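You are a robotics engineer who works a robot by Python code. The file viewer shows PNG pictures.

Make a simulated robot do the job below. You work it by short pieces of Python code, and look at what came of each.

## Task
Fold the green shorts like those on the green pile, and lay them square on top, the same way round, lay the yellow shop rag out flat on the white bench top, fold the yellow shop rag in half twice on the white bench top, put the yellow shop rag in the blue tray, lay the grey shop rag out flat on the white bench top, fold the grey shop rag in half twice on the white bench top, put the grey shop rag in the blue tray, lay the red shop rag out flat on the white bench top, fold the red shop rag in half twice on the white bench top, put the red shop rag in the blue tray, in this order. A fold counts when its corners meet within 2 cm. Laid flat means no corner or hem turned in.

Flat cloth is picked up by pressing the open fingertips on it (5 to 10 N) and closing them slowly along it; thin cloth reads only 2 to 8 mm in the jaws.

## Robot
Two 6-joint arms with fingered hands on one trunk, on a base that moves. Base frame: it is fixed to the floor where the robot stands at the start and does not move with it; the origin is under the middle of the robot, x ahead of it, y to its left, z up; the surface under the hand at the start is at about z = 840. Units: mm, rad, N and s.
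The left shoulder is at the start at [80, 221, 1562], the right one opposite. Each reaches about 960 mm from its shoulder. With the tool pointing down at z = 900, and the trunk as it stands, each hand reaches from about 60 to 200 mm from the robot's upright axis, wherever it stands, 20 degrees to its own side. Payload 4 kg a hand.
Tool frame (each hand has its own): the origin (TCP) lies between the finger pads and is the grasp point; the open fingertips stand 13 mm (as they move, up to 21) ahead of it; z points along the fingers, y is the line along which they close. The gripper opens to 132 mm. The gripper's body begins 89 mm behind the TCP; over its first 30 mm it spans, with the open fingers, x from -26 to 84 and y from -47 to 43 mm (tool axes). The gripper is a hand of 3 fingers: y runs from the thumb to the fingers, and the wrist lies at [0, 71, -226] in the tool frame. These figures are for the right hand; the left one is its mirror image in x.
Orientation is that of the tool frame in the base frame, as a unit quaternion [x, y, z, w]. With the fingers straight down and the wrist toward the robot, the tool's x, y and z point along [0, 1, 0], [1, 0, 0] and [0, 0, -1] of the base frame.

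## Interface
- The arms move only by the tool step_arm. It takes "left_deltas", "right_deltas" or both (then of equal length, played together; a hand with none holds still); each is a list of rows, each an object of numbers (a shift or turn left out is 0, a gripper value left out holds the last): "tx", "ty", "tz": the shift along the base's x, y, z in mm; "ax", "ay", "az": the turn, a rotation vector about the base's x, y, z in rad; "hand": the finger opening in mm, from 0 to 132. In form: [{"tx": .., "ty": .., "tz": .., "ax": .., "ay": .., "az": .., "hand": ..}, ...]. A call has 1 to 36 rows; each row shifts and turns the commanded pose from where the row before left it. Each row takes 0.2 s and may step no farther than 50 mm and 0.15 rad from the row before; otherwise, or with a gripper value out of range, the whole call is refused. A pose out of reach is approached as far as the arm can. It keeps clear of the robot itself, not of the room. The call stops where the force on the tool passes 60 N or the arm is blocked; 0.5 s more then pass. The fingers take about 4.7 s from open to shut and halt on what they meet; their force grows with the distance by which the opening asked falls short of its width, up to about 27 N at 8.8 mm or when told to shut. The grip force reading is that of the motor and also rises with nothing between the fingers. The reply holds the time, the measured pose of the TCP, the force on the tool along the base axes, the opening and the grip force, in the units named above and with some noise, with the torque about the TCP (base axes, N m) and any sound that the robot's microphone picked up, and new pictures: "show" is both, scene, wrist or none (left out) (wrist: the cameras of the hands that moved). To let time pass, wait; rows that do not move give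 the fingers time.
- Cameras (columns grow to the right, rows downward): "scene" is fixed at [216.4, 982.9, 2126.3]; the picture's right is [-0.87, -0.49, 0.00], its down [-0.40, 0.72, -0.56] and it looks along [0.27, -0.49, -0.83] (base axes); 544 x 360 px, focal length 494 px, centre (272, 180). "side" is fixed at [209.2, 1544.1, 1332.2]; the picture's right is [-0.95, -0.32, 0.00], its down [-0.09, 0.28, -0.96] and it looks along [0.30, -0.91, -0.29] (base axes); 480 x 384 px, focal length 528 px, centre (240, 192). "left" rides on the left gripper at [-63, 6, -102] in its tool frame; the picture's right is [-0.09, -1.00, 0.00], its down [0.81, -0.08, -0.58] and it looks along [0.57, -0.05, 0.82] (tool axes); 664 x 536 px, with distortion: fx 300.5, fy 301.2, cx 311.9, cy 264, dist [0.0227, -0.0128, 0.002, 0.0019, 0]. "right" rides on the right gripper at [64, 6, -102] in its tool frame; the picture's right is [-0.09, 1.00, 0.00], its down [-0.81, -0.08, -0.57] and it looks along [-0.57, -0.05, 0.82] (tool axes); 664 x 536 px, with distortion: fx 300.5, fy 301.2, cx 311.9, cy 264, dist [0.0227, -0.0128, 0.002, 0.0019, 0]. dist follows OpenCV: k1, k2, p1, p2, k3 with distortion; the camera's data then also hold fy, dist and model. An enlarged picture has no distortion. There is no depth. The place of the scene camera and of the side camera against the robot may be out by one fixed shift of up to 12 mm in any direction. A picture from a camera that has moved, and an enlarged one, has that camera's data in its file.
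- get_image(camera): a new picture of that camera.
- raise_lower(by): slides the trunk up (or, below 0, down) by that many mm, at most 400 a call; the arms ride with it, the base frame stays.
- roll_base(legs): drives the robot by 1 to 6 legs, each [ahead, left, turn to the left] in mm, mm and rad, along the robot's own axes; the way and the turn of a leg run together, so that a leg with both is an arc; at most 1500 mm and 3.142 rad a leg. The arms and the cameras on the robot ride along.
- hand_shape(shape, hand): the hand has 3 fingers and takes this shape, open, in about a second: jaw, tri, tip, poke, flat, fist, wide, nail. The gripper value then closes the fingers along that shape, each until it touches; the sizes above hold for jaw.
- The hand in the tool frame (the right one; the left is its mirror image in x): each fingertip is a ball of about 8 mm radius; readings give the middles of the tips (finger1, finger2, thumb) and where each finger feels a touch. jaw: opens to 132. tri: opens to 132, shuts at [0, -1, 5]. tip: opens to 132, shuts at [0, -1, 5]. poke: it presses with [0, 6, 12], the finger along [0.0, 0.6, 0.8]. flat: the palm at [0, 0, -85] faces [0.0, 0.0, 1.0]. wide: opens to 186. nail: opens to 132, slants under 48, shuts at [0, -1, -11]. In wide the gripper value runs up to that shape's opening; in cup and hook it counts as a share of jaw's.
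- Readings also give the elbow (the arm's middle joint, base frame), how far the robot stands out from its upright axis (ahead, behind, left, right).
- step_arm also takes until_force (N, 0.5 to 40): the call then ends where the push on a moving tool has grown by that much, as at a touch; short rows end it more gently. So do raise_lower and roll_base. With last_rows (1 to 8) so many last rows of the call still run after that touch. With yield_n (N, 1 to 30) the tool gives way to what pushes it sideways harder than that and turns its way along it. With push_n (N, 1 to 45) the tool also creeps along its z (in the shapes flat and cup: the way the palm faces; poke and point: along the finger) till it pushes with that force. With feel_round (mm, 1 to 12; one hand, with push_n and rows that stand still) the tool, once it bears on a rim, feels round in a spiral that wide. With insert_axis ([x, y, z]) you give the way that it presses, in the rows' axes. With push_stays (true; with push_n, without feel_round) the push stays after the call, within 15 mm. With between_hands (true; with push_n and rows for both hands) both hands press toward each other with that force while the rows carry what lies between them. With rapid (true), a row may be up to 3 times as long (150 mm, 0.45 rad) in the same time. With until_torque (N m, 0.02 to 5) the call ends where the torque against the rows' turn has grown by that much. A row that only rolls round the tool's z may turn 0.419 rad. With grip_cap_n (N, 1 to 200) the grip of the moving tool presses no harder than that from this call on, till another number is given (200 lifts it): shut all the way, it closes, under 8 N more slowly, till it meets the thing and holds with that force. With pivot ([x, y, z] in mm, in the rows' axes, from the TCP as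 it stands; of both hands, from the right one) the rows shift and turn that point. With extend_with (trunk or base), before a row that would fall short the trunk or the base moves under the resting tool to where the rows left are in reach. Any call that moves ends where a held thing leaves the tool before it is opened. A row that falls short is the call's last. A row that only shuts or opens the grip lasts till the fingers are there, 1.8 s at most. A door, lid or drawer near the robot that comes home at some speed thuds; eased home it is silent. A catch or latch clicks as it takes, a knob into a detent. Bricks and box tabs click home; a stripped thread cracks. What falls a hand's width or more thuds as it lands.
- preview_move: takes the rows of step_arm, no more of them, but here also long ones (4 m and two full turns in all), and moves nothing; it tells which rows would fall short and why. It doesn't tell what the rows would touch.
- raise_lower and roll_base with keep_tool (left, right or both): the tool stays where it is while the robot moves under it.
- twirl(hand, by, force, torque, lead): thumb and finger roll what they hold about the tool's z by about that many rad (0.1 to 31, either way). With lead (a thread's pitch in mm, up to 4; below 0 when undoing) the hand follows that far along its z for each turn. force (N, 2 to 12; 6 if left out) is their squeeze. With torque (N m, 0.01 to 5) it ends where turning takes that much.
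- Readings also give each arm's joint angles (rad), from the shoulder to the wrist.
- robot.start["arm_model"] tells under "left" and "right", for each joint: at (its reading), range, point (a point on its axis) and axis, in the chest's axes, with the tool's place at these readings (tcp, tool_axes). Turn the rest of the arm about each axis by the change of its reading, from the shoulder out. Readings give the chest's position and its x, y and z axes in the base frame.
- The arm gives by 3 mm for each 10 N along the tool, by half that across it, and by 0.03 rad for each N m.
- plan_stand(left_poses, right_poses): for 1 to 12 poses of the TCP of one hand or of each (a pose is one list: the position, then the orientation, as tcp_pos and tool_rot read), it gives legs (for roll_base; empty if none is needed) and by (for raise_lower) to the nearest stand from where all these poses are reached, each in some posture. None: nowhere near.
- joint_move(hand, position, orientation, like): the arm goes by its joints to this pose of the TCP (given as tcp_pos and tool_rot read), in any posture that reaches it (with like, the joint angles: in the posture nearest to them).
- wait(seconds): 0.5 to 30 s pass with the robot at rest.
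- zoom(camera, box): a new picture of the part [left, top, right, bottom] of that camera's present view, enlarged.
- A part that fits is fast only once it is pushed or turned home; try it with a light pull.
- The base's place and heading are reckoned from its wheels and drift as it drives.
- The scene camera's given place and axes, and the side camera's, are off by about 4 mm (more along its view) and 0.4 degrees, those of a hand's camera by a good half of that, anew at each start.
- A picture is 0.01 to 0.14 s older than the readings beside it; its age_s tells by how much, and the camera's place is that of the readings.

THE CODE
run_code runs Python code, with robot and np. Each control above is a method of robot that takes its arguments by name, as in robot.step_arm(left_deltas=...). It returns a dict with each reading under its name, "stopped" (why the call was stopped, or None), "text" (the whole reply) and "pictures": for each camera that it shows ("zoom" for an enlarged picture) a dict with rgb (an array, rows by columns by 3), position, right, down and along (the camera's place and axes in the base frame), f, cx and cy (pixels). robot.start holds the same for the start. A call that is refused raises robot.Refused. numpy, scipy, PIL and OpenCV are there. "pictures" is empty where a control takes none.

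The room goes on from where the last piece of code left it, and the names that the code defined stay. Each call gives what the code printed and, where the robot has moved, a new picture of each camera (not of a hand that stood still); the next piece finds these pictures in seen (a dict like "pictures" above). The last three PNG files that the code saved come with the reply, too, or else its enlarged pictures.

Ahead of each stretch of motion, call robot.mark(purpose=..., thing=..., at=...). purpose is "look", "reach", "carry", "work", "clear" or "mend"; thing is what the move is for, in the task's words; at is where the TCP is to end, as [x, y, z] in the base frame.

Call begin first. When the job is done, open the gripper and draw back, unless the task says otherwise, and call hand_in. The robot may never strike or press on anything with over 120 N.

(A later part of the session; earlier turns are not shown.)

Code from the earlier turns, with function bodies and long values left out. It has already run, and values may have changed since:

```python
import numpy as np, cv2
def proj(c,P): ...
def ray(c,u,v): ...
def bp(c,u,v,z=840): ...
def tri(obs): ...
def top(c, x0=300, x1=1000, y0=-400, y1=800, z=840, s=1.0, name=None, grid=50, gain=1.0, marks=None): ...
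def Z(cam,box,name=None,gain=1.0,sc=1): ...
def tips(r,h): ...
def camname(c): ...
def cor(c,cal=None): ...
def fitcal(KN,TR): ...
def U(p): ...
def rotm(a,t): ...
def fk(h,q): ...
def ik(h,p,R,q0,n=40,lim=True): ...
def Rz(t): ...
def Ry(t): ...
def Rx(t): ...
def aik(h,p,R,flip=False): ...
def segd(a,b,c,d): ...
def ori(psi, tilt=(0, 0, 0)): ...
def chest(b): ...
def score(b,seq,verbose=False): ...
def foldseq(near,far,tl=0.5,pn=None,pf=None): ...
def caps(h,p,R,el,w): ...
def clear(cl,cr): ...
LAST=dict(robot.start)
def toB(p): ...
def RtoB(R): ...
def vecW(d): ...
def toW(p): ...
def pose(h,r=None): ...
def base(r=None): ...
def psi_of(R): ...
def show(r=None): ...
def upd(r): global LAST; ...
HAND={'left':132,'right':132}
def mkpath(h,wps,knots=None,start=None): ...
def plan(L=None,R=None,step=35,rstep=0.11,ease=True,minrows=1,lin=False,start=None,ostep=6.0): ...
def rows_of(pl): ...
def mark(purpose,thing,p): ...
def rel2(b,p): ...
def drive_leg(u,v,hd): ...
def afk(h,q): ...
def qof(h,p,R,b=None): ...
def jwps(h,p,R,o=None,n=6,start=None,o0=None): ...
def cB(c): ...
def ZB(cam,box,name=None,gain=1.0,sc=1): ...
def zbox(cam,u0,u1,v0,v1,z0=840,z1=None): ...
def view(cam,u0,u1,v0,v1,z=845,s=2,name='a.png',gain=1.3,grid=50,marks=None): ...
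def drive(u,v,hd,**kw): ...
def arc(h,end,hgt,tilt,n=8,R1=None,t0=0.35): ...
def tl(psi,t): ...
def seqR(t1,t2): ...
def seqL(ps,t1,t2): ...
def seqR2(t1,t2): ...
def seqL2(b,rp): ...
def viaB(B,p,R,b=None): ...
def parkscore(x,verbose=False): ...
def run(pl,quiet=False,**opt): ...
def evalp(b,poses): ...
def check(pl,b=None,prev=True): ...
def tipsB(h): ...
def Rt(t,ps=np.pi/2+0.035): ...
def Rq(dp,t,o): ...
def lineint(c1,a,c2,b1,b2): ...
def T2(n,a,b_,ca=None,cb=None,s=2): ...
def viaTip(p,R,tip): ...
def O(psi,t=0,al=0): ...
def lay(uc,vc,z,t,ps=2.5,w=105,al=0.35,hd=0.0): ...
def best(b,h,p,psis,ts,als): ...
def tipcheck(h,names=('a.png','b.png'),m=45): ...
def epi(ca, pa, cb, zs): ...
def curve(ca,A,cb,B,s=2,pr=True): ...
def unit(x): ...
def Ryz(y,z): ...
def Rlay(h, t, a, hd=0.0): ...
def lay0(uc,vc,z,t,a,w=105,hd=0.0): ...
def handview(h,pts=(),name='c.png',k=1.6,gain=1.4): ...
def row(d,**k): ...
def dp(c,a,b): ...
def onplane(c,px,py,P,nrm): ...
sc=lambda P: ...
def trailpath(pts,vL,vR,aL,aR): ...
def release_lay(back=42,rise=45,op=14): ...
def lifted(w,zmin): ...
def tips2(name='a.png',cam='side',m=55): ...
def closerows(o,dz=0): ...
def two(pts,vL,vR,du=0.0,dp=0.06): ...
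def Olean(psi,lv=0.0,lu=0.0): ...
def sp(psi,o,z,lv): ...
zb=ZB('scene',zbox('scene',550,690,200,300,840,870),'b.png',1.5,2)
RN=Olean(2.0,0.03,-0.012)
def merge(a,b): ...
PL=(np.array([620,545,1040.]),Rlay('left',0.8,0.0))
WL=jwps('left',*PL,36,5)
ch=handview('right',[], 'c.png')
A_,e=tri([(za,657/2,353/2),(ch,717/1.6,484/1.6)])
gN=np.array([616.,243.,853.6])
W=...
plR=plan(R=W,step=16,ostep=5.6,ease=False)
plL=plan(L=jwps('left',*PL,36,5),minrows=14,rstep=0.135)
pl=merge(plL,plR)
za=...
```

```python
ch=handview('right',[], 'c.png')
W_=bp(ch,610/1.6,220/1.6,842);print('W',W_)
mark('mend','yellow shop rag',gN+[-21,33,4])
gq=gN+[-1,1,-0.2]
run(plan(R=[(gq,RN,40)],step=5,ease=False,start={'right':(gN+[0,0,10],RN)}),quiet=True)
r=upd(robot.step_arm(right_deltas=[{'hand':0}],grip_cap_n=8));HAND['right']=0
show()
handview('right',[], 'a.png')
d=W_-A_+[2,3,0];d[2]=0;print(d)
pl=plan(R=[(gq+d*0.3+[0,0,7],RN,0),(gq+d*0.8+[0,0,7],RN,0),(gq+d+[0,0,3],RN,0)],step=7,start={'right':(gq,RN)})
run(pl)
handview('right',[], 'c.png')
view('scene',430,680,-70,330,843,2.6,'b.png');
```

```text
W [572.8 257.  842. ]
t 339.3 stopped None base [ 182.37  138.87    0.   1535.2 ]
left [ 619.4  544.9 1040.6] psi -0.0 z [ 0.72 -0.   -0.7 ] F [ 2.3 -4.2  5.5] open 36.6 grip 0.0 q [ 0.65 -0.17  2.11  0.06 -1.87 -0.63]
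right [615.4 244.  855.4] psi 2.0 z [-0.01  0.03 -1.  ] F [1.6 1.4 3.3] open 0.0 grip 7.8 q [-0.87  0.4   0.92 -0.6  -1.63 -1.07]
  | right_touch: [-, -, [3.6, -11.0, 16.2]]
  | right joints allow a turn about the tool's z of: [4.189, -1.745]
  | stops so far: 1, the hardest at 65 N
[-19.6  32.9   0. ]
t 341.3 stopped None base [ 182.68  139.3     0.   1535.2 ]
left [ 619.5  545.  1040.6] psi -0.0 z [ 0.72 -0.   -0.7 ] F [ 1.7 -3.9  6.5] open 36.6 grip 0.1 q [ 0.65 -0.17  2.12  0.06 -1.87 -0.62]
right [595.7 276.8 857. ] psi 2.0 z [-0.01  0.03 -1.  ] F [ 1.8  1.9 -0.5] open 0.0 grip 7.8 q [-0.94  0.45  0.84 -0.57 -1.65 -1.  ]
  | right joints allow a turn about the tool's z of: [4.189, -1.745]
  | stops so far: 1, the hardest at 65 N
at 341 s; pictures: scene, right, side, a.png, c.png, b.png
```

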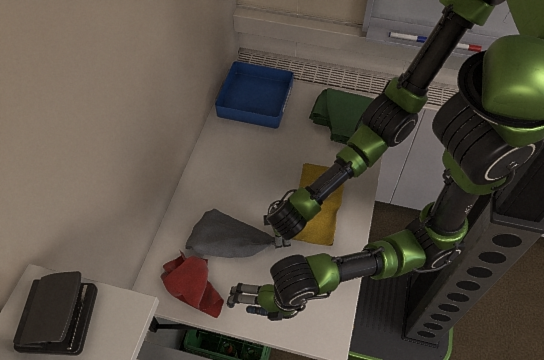

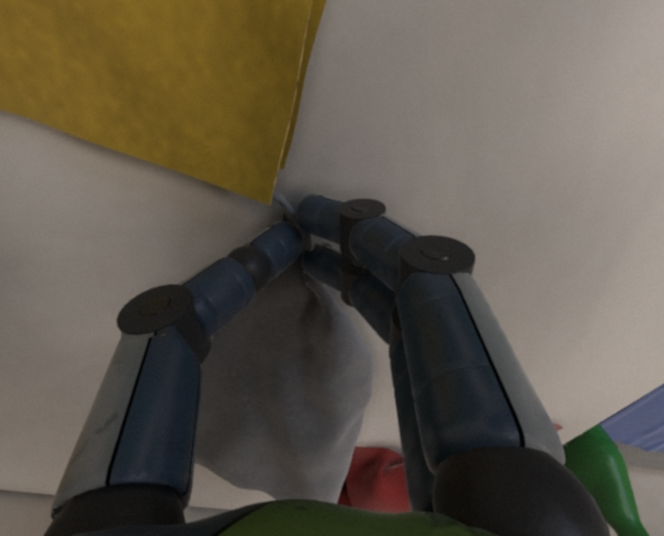

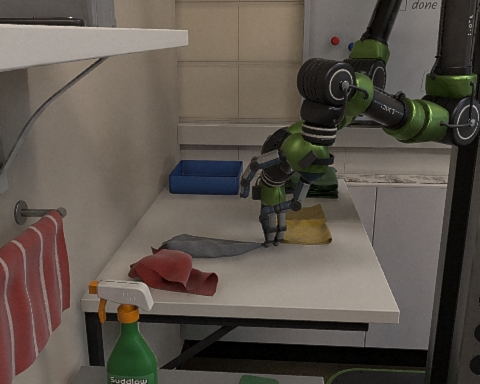

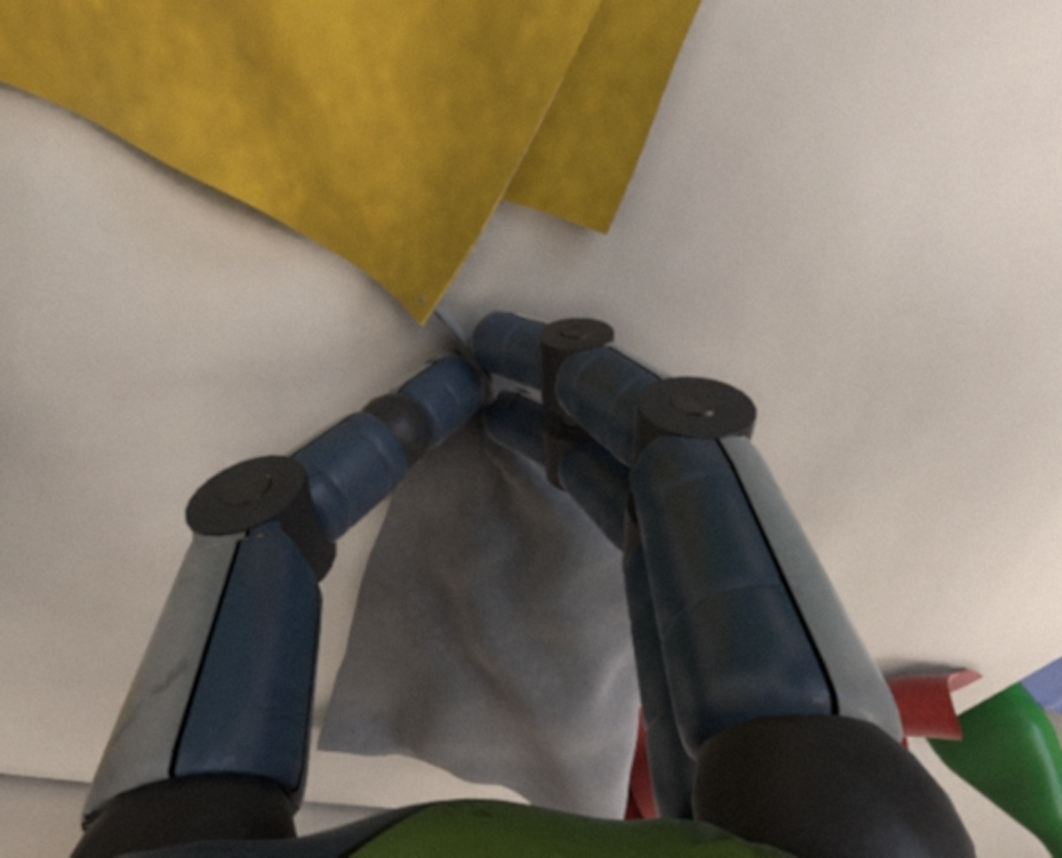

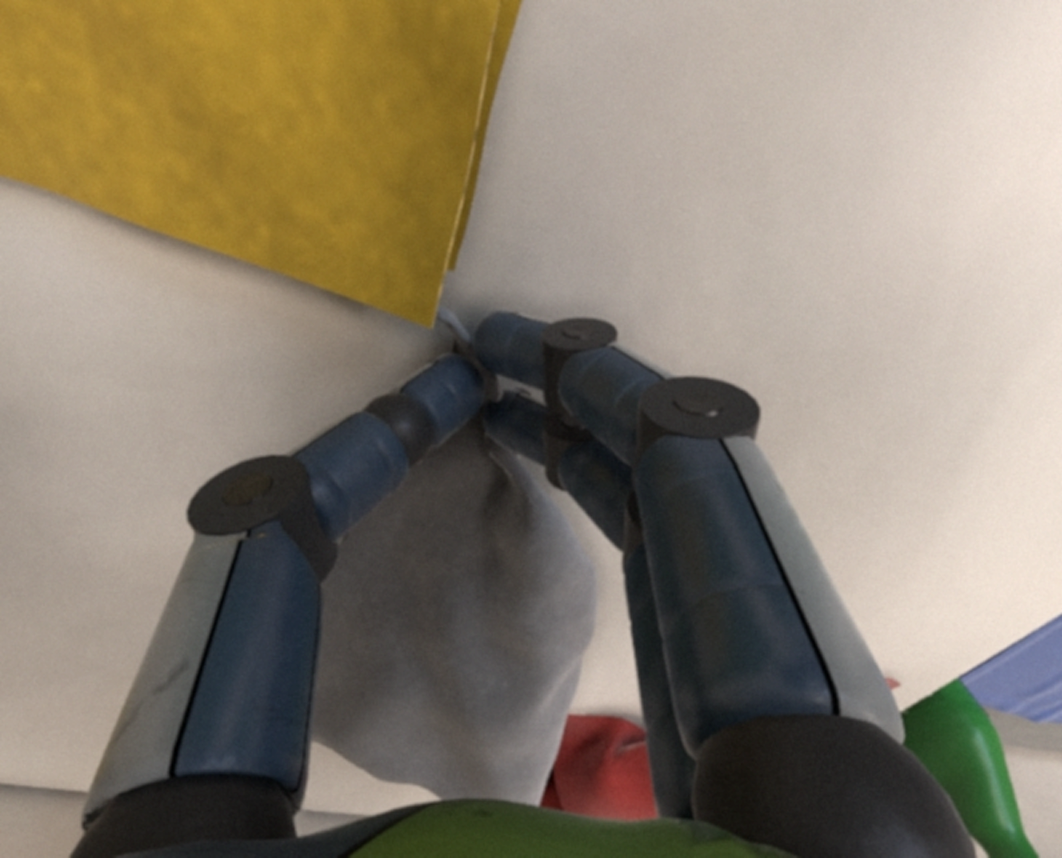

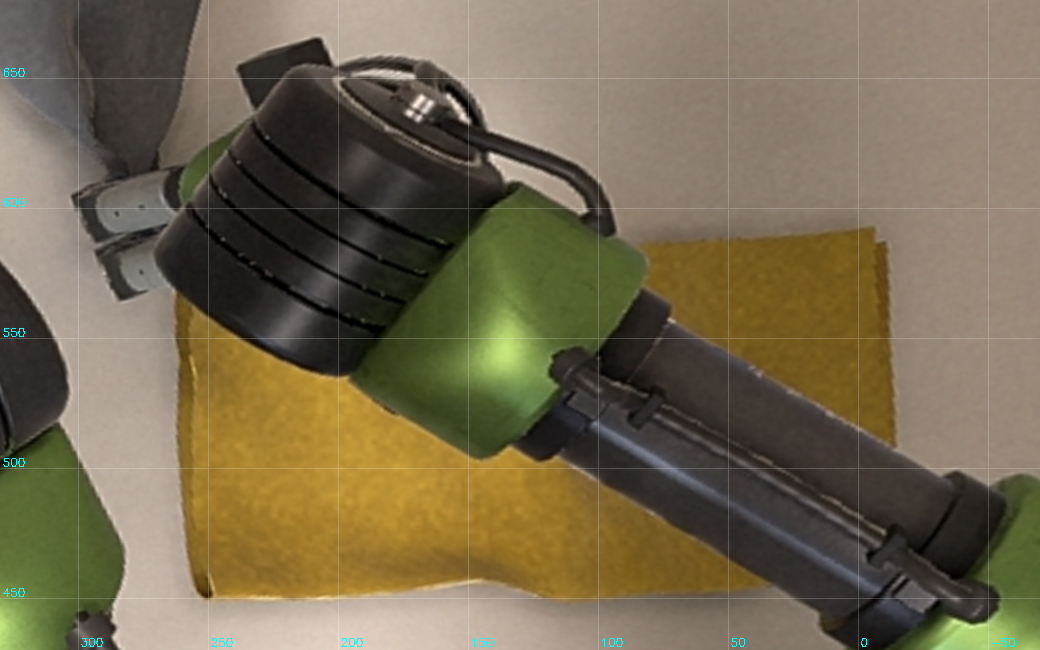

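```python
zc=ZB('right',[240,155,330,228],'a.png',1.8,2)
za=ZB('side',zbox('side',555,605,245,275,840,865),'b.png',1.6,2)
```

```text
at 341 s; pictures: a.png, b.png
```

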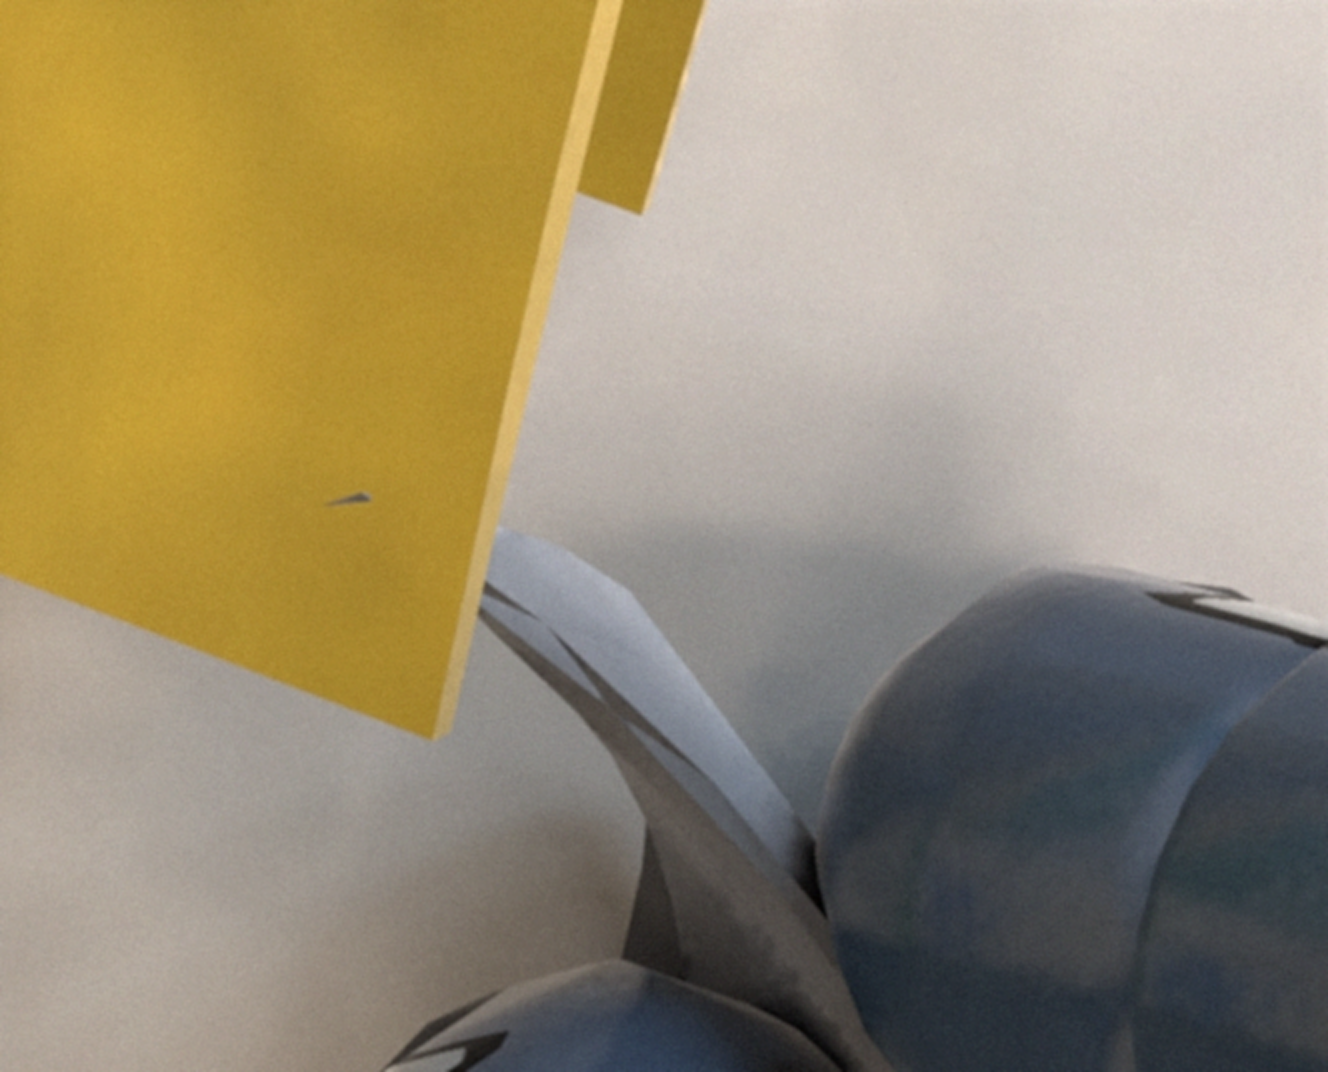

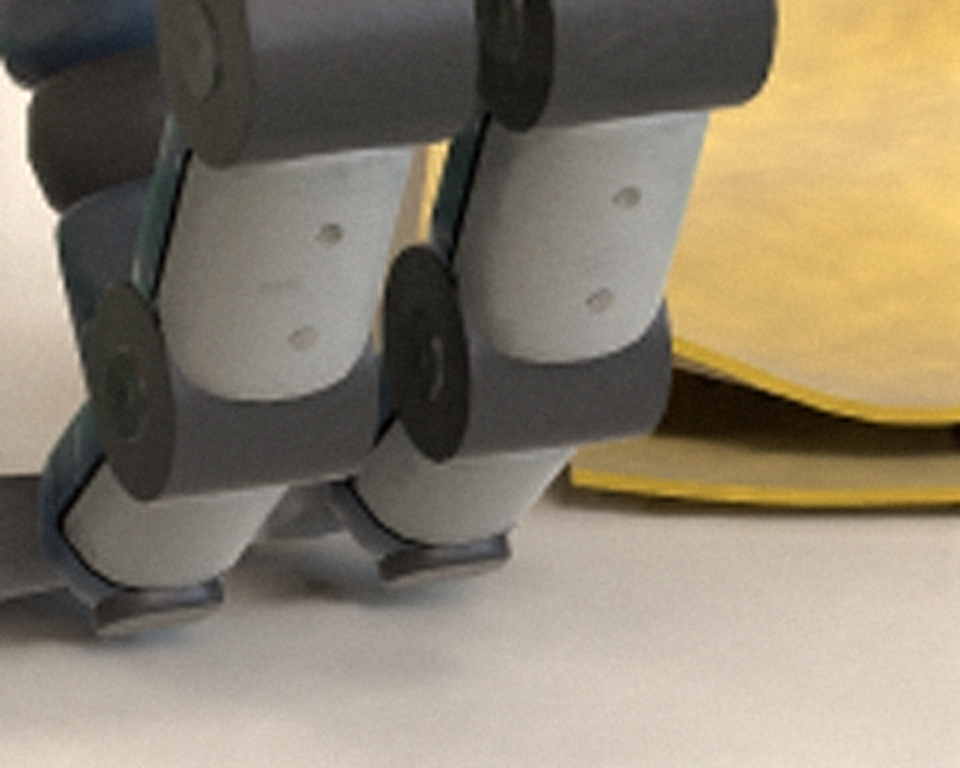

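```python
pN=gq+d+[0,0,3]
mark('clear','yellow shop rag',pN+[0,0,30])
r=upd(robot.step_arm(right_deltas=[{'hand':20}]));HAND['right']=20
g2=np.array([517,125,856.]);R2=Olean(1.635,0.02,0)
W=[(pN+[2,0,16],RN,28),(pN+[-6,-12,38],Olean(1.96,0.04,0),34),(np.array([545,185,895.]),Olean(1.78,0.04,0.02),44),(g2+[2,6,30],Olean(1.65,0.03,0.01),44),(g2+[0,0,18],R2,44)]
pl=plan(R=W,step=25,start={'right':(pN,RN)})
if check(pl):
    mark('reach','yellow shop rag',g2)
    run(pl)
    ch=handview('right',[], 'c.png')
    zb=view('scene',430,680,-70,330,843,2.6,'b.png')
    za=ZB('side',zbox('side',440,620,-50,270,840,880),'a.png',1.5,2)
```

```text
rows 12 margin(row,joint) {'right': (0.03, 10, 4)} clear (76, 2)
every row is in reach
t 345.0 stopped None base [ 182.29  138.58    0.   1535.2 ]
left [ 619.8  544.8 1040.6] psi -0.0 z [ 0.72  0.   -0.7 ] F [ 1.6 -3.8  5.8] open 36.6 grip 0.0 q [ 0.65 -0.16  2.11  0.06 -1.87 -0.62]
right [517.1 125.1 873.9] psi 1.63 z [ 0.    0.02 -1.  ] F [ 1.   2.1 -1. ] open 43.5 grip 0.0 q [-0.83 -0.02  1.53 -0.52 -1.96 -0.89]
  | right joints allow a turn about the tool's z of: [0.0, -2.094]
  | stops so far: 1, the hardest at 65 N
at 345 s; pictures: scene, right, side, c.png, b.png, a.png
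```

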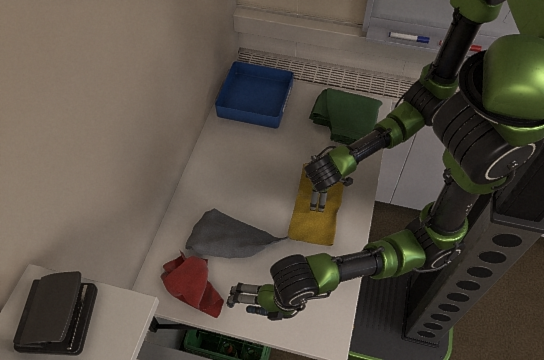

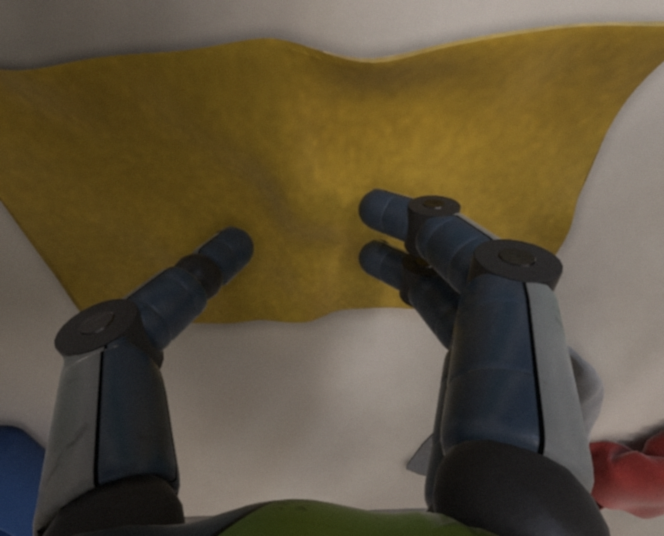

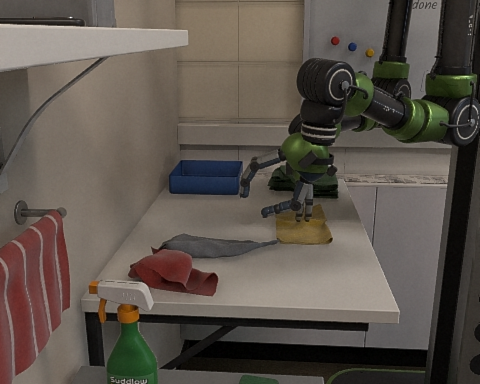

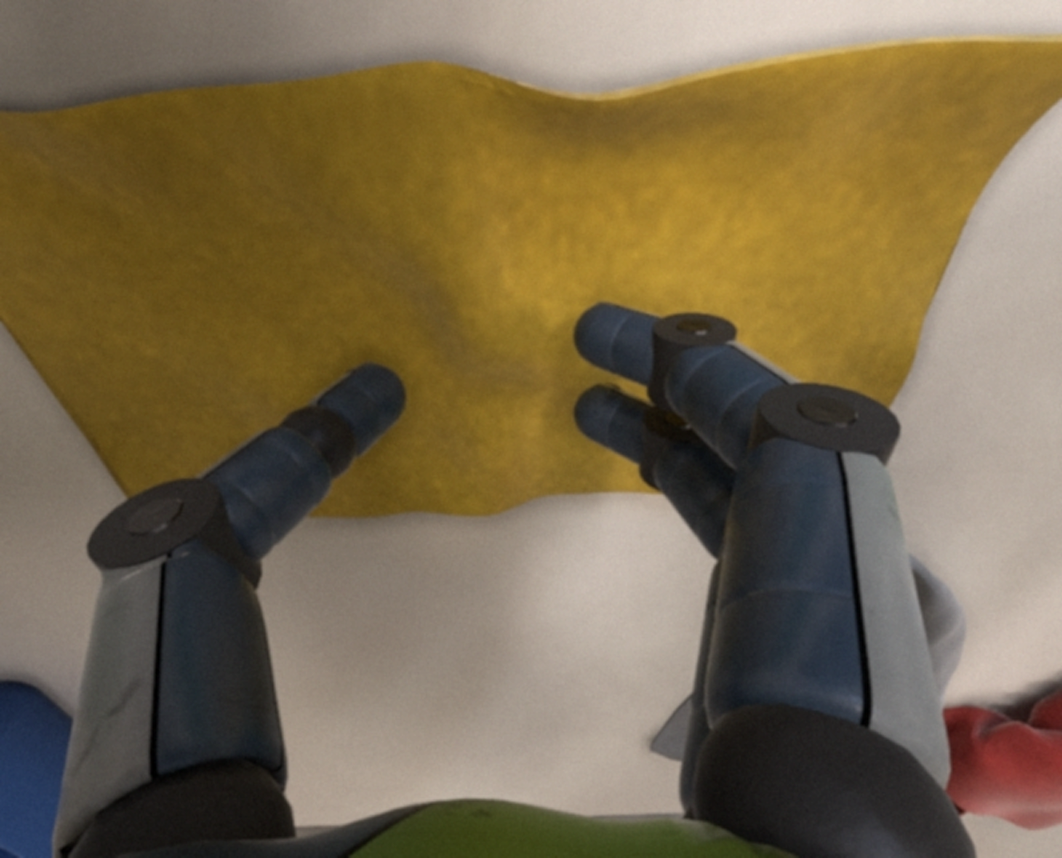

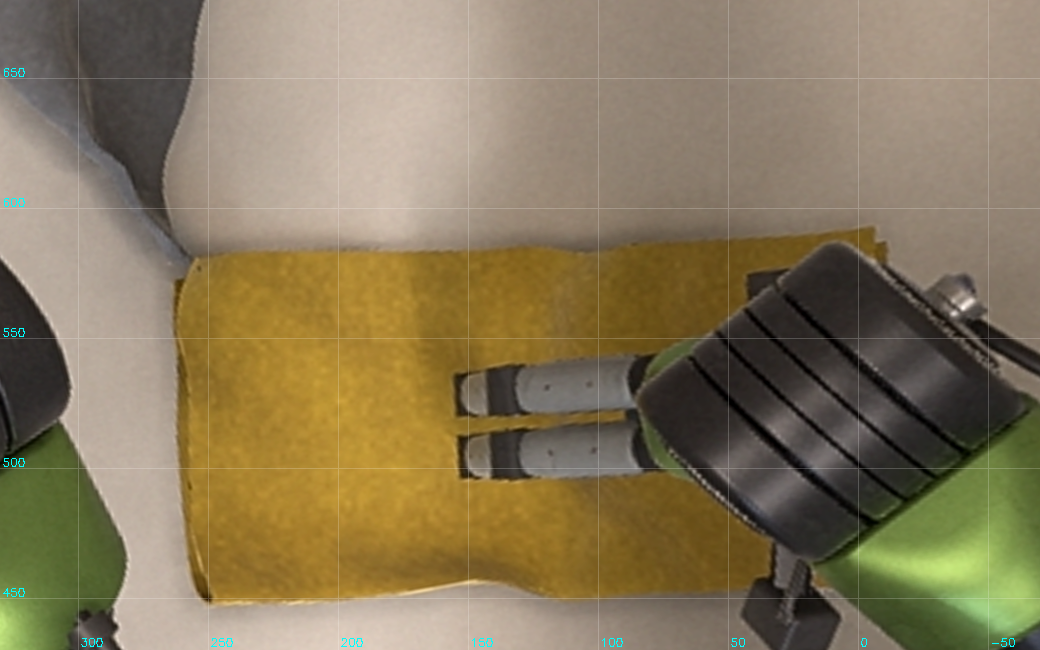

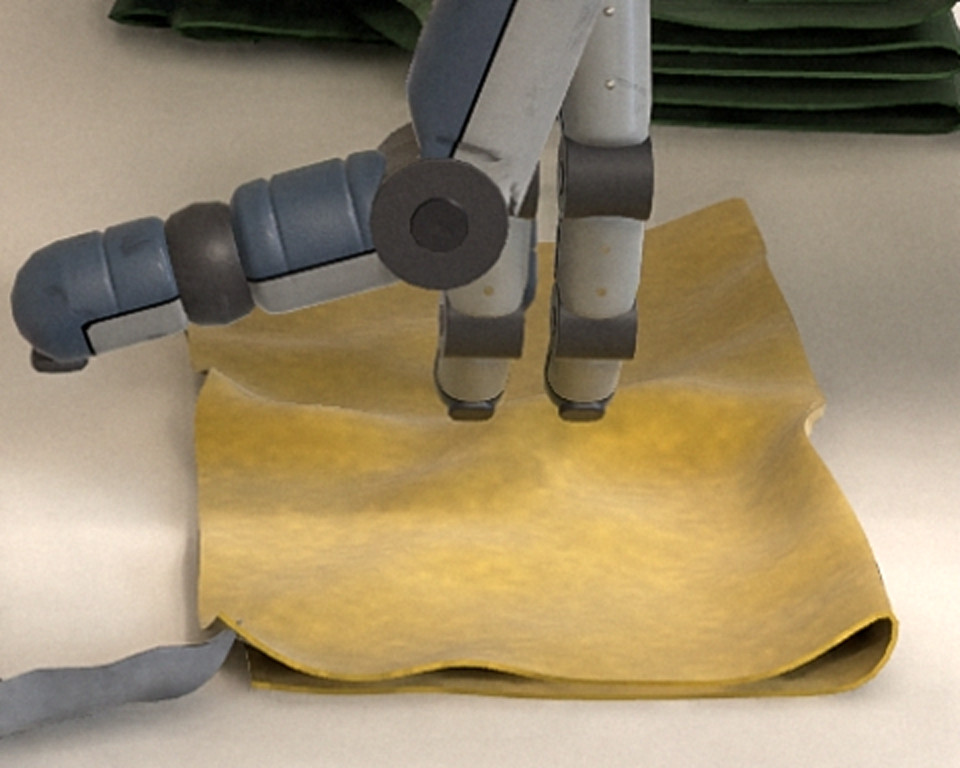

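```python
def FT(h):
    Rb_=Rz(-0.2518);return Rb_@np.array(LAST[h+'_wrist_force']),Rb_@np.array(LAST[h+'_torque'])
F0,T0=FT('right');print(F0,T0)
g2=np.array([517,125.5,850.])
run(plan(R=[(g2,R2,44)],step=7,start={'right':(np.array([517,125,874.]),R2)},ease=True))
F1,T1=FT('right');print(F1-F0,T1-T0,LAST['right_fingertips'],tipsB('right'))
```

```text
[ 0.96042569  2.12781167 -1.        ] [-0.15660221  0.15386925  0.01      ]
t 346.4 stopped None base [ 180.91  138.42    0.   1535.4 ]
left [ 618.8  544.6 1040.8] psi -0.0 z [ 0.72 -0.   -0.7 ] F [ 1.  -3.4  5.8] open 36.6 grip 0.1 q [ 0.65 -0.16  2.11  0.06 -1.87 -0.62]
right [517.  125.2 854.9] psi 1.63 z [ 0.    0.01 -1.  ] F [-0.1  1.5 10.2] open 44.2 grip 0.0 q [-0.83 -0.    1.45 -0.51 -1.92 -0.86]
  | right joints allow a turn about the tool's z of: [0.175, -2.094]
  | stops so far: 1, the hardest at 65 N
[-1.09585181 -0.64738613 11.2       ] [-0.26896012  0.03821589 -0.03      ] [[12.0, 30.0, 4.1], [-12.2, 29.2, 5.1], [0.3, -31.3, 4.1]] [[503.14009064 154.39664612 851.15556226]
 [527.34532973 155.14410966 850.24578261]
 [518.70038974  93.96610748 850.37640149]]
at 346 s; pictures: scene, right, side
```

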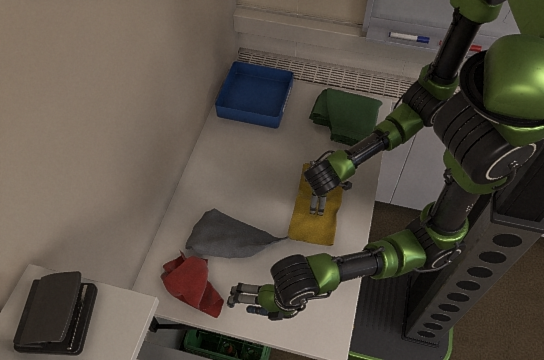

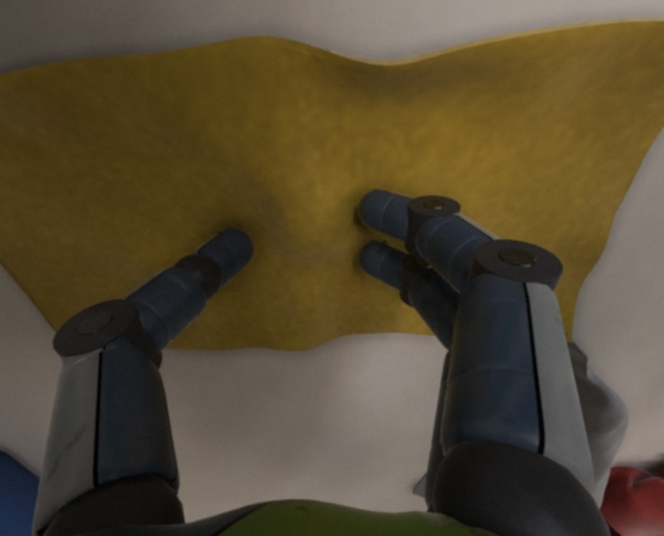

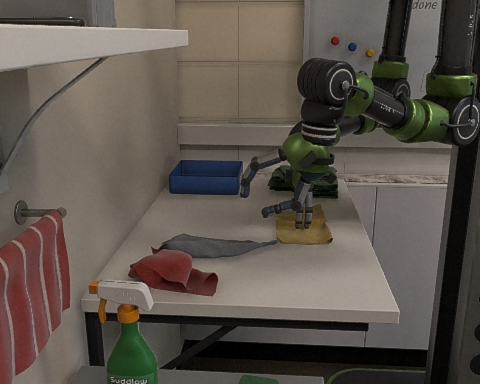

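```python
R2b=Olean(1.635,-0.002,0.0)
run(plan(R=[(g2,R2b,44)],start={'right':(g2,R2)},ease=False))
F1,T1=FT('right');print(F1-F0,T1-T0,LAST['right_fingertips'],tipsB('right'))
```

```text
t 347.2 stopped None base [ 180.84  138.54    0.   1535.2 ]
left [ 618.8  544.8 1040.8] psi -0.0 z [ 0.72 -0.   -0.7 ] F [ 1.2 -3.8  6.1] open 36.6 grip 0.0 q [ 0.65 -0.16  2.11  0.06 -1.87 -0.62]
right [517.  126.1 854.8] psi 1.63 z [ 0.01 -0.   -1.  ] F [-0.6  1.7 12.2] open 44.2 grip 0.0 q [-0.84  0.01  1.44 -0.52 -1.93 -0.85]
  | right joints allow a turn about the tool's z of: [0.175, -2.094]
  | stops so far: 1, the hardest at 65 N
[-1.55516982 -0.42596578 13.2       ] [-0.0865994   0.10488348  0.01      ] [[12.0, 30.0, 4.1], [-12.2, 29.2, 5.1], [0.3, -31.3, 4.1]] [[503.24847931 155.28836372 850.56790872]
 [527.45916037 155.97422146 849.76012058]
 [518.68744214  94.82192757 850.73680415]]
at 347 s; pictures: scene, side
```

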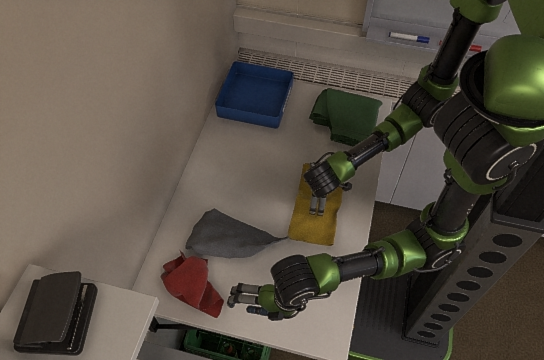

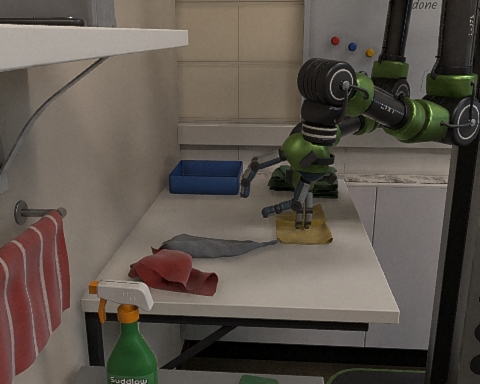

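```python
R2c=Olean(1.635,-0.012,-0.015)
pl=plan(R=[(g2,R2c,44)],start={'right':(g2,R2b)},ease=False)
rows=rows_of(pl)['right_deltas']+[{'hand':0}]
mark('work','yellow shop rag',g2)
r=upd(robot.step_arm(right_deltas=rows,grip_cap_n=15));HAND['right']=0
show();F1,T1=FT('right');print(F1-F0,T1-T0,LAST['right_fingertips'])
ch=handview('right',[], 'c.png')
zb=view('scene',430,680,-70,330,843,2.6,'b.png')
za=ZB('side',zbox('side',440,620,-50,270,840,880),'a.png',1.5,2)
```

```text
t 350.1 stopped None base [ 181.68  138.22    0.   1535.2 ]
left [ 619.4  544.5 1040.8] psi -0.0 z [ 0.72  0.   -0.7 ] F [ 1.8 -3.3  5.8] open 36.6 grip 0.1 q [ 0.65 -0.16  2.11  0.06 -1.87 -0.62]
right [517.9 125.9 853.9] psi 1.63 z [-0.01 -0.01 -1.  ] F [0.9 1.3 9.3] open 6.9 grip 14.6 q [-0.83  0.02  1.42 -0.51 -1.93 -0.86]
  | right joints allow a turn about the tool's z of: [0.175, -2.094]
  | stops so far: 1, the hardest at 65 N
[-0.10247153 -0.79968718 10.3       ] [-0.06088066 -0.0359659   0.04      ] [[11.7, 8.4, 3.9], [-12.2, 5.4, 3.8], [-0.3, -11.5, 3.6]]
at 350 s; pictures: scene, right, side, c.png, b.png, a.png
```

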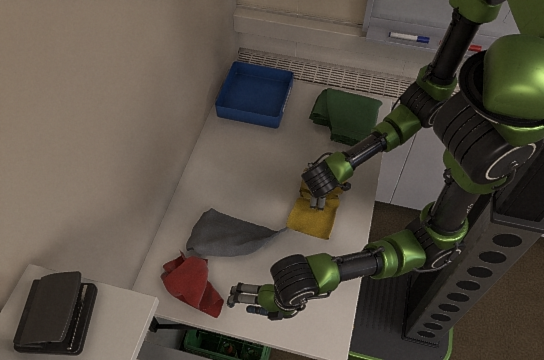

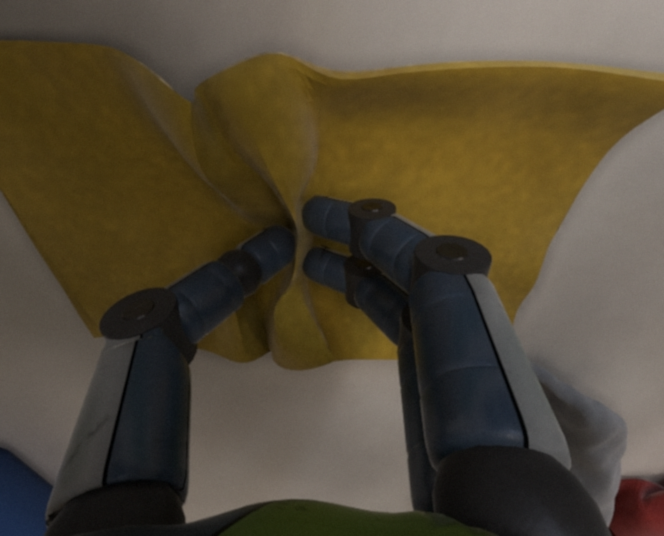

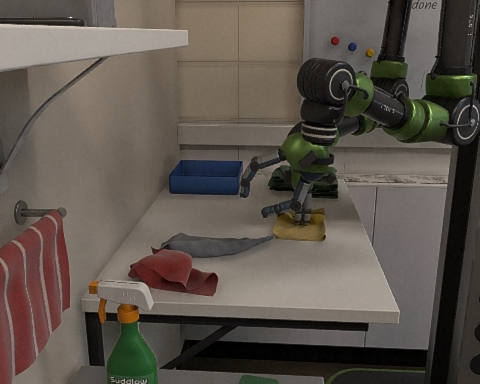

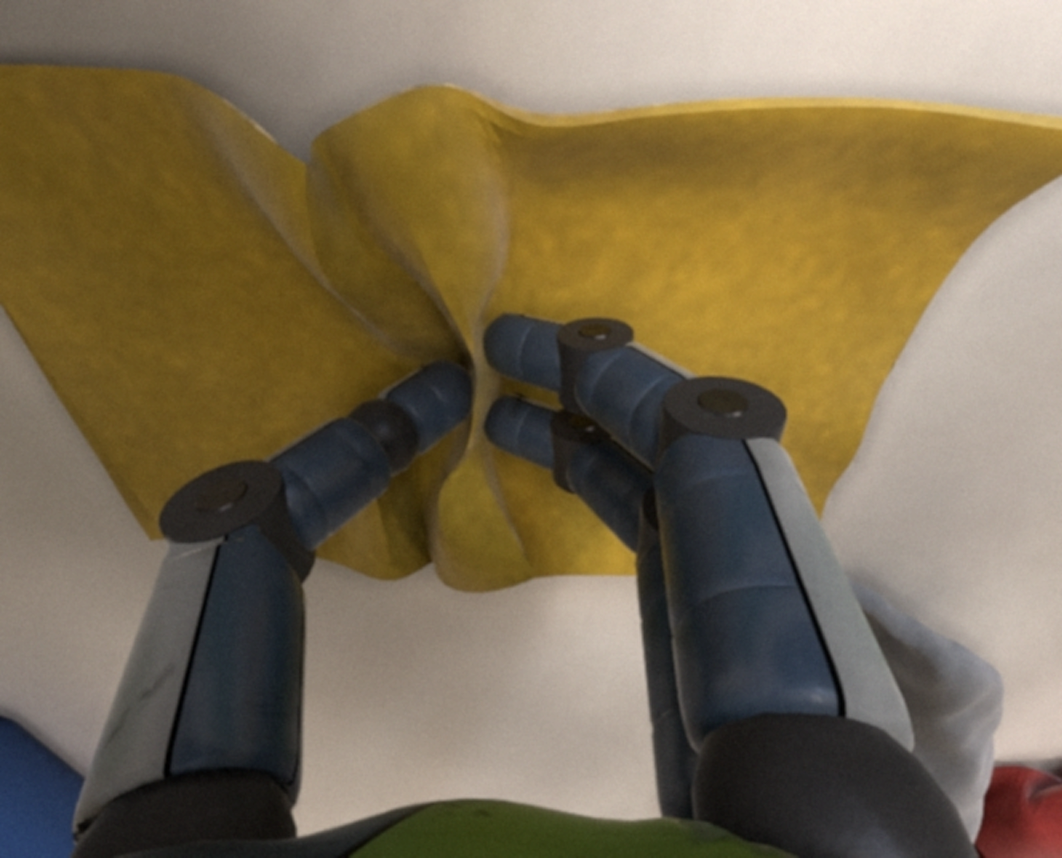

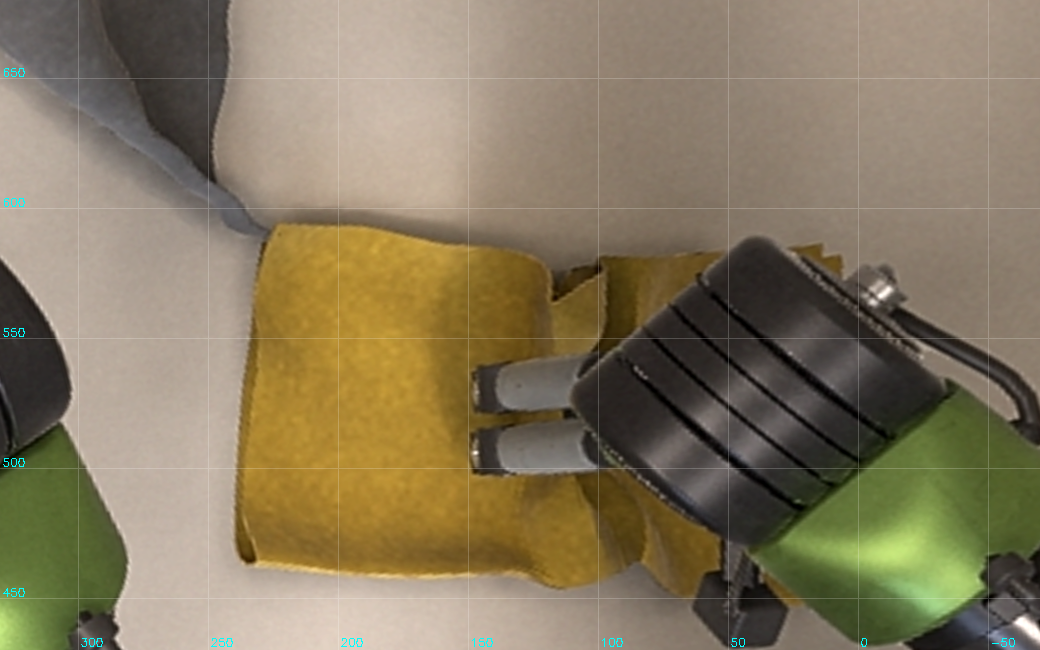

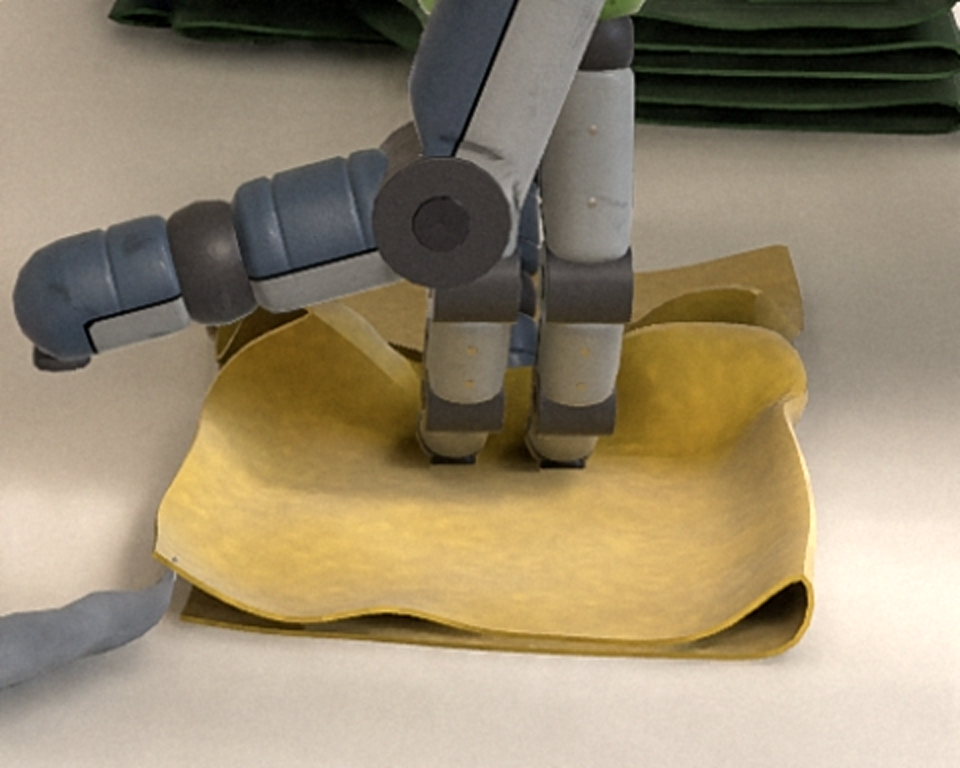

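```python
ps=1.62
W=[(np.array([518,130,876.]),Olean(ps,0.05,0.0),0),(np.array([519,153,922.]),Olean(ps,0.16,0.0),0),(np.array([520,188,964.]),Olean(ps,0.26,0.0),0),(np.array([521,222,992.]),Olean(ps,0.33,0.0),0)]
pl=plan(R=W,step=18,start={'right':(g2,R2c)})
ok=check(pl)
W2=[(np.array([521,v,z],float),Olean(ps,t,0),0) for v,z,t in[(200,968,.33),(160,928,.38),(122,886,.45),(100,865,.5)]]
check(plan(R=W2,step=16,start={'right':W[-1][:2]}),prev=False)
```

```text
rows 12 margin(row,joint) {'right': (-0.1, 12, 4)} clear (168, 12)
right hand would fall short: row 6, 7, 8, 9, 10 (row 6: joint 5 at its end (1 is at the shoulder); short by 11.0 mm and 0.017 rad; the last pose is in reach with the trunk moved by 50.0 mm; with extend_with the robot looks for a place from which the rows are in reach)
rows 14 margin(row,joint) {'right': (-0.1, 0, 4)} clear (168, 0)
at 350 s; pictures: scene, side
```

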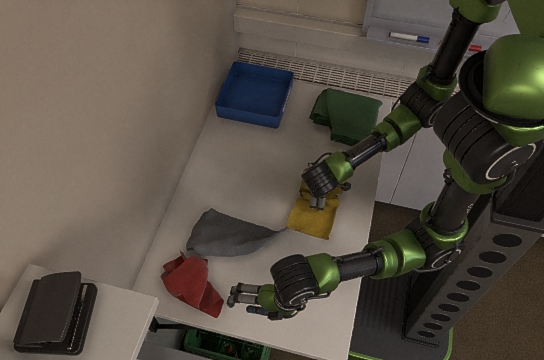

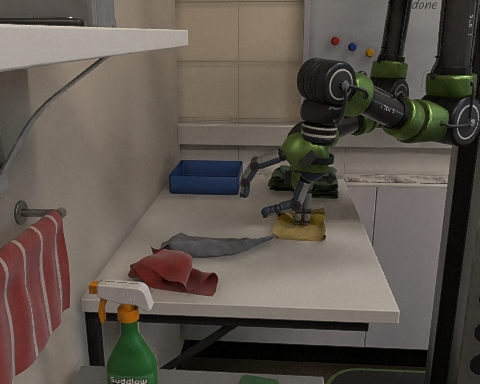

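```python
for ps_ in(1.62,1.75,1.9):
    print(ps_,[ (t,round(evalp(base(),{'right':(np.array([524,222,990.]),O(ps_,t,ps_))})[0]['right'][1],2)) for t in(0.2,0.33,0.45,0.55,0.65)],
      [round(evalp(base(),{'right':(np.array([524,222,990.]),O(ps_,0.4,ps_-a))})[0]['right'][1],2) for a in(0.3,0.6,-0.3)])
```

```text
1.62 [(0.2, np.float64(-0.18)), (0.33, np.float64(-0.1)), (0.45, np.float64(-0.02)), (0.55, np.float64(0.06)), (0.65, np.float64(0.14))] [np.float64(-0.0), np.float64(0.01), np.float64(-0.12)]
1.75 [(0.2, np.float64(-0.13)), (0.33, np.float64(-0.06)), (0.45, np.float64(0.01)), (0.55, np.float64(0.08)), (0.65, np.float64(0.15))] [np.float64(0.04), np.float64(0.07), np.float64(-0.09)]
1.9 [(0.2, np.float64(-0.07)), (0.33, np.float64(-0.01)), (0.45, np.float64(0.05)), (0.55, np.float64(0.1)), (0.65, np.float64(0.16))] [np.float64(0.09), np.float64(0.14), np.float64(-0.06)]
at 350 s; pictures: none, as the robot has not moved
```

```python
ps=1.68
W=[(np.array([518,131,876.]),O(1.64,0.1,1.6),0),(np.array([519,156,922.]),O(1.66,0.33,1.58),0),(np.array([520,186,962.]),O(ps,0.48,1.58),0),(np.array([521,212,990.]),O(ps,0.57,1.58),0)]
pl=plan(R=W,step=18,rstep=0.08,start={'right':(g2,R2c)})
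if check(pl):
    mark('work','yellow shop rag',W[-1][0])
    run(pl)
    ch=handview('right',[], 'c.png')
    zb=ZB('scene',zbox('scene',430,640,150,290,840,1000),'b.png',1.5,2)
    za=ZB('side',zbox('side',420,640,180,260,835,1010),'a.png',1.5,2)
```

```text
rows 12 margin(row,joint) {'right': (0.09, 1, 4)} clear (201, 0)
every row is in reach
t 353.1 stopped None base [ 182.24  138.39    0.   1535.2 ]
left [ 619.6  544.7 1040.7] psi -0.0 z [ 0.72  0.   -0.7 ] F [ 1.5 -4.   6.6] open 36.6 grip 0.1 q [ 0.65 -0.16  2.11  0.06 -1.87 -0.63]
right [521.  211.5 989.7] psi 1.7 z [-0.    0.54 -0.84] F [ 1.1  0.8 -1.6] open 6.2 grip 15.6 q [-0.74 -0.09  1.95 -0.14 -1.89 -0.96]
  | right joints allow a turn about the tool's z of: [0.175, -1.92]
  | stops so far: 1, the hardest at 65 N
at 354 s; pictures: scene, right, side, c.png, b.png, a.png
```

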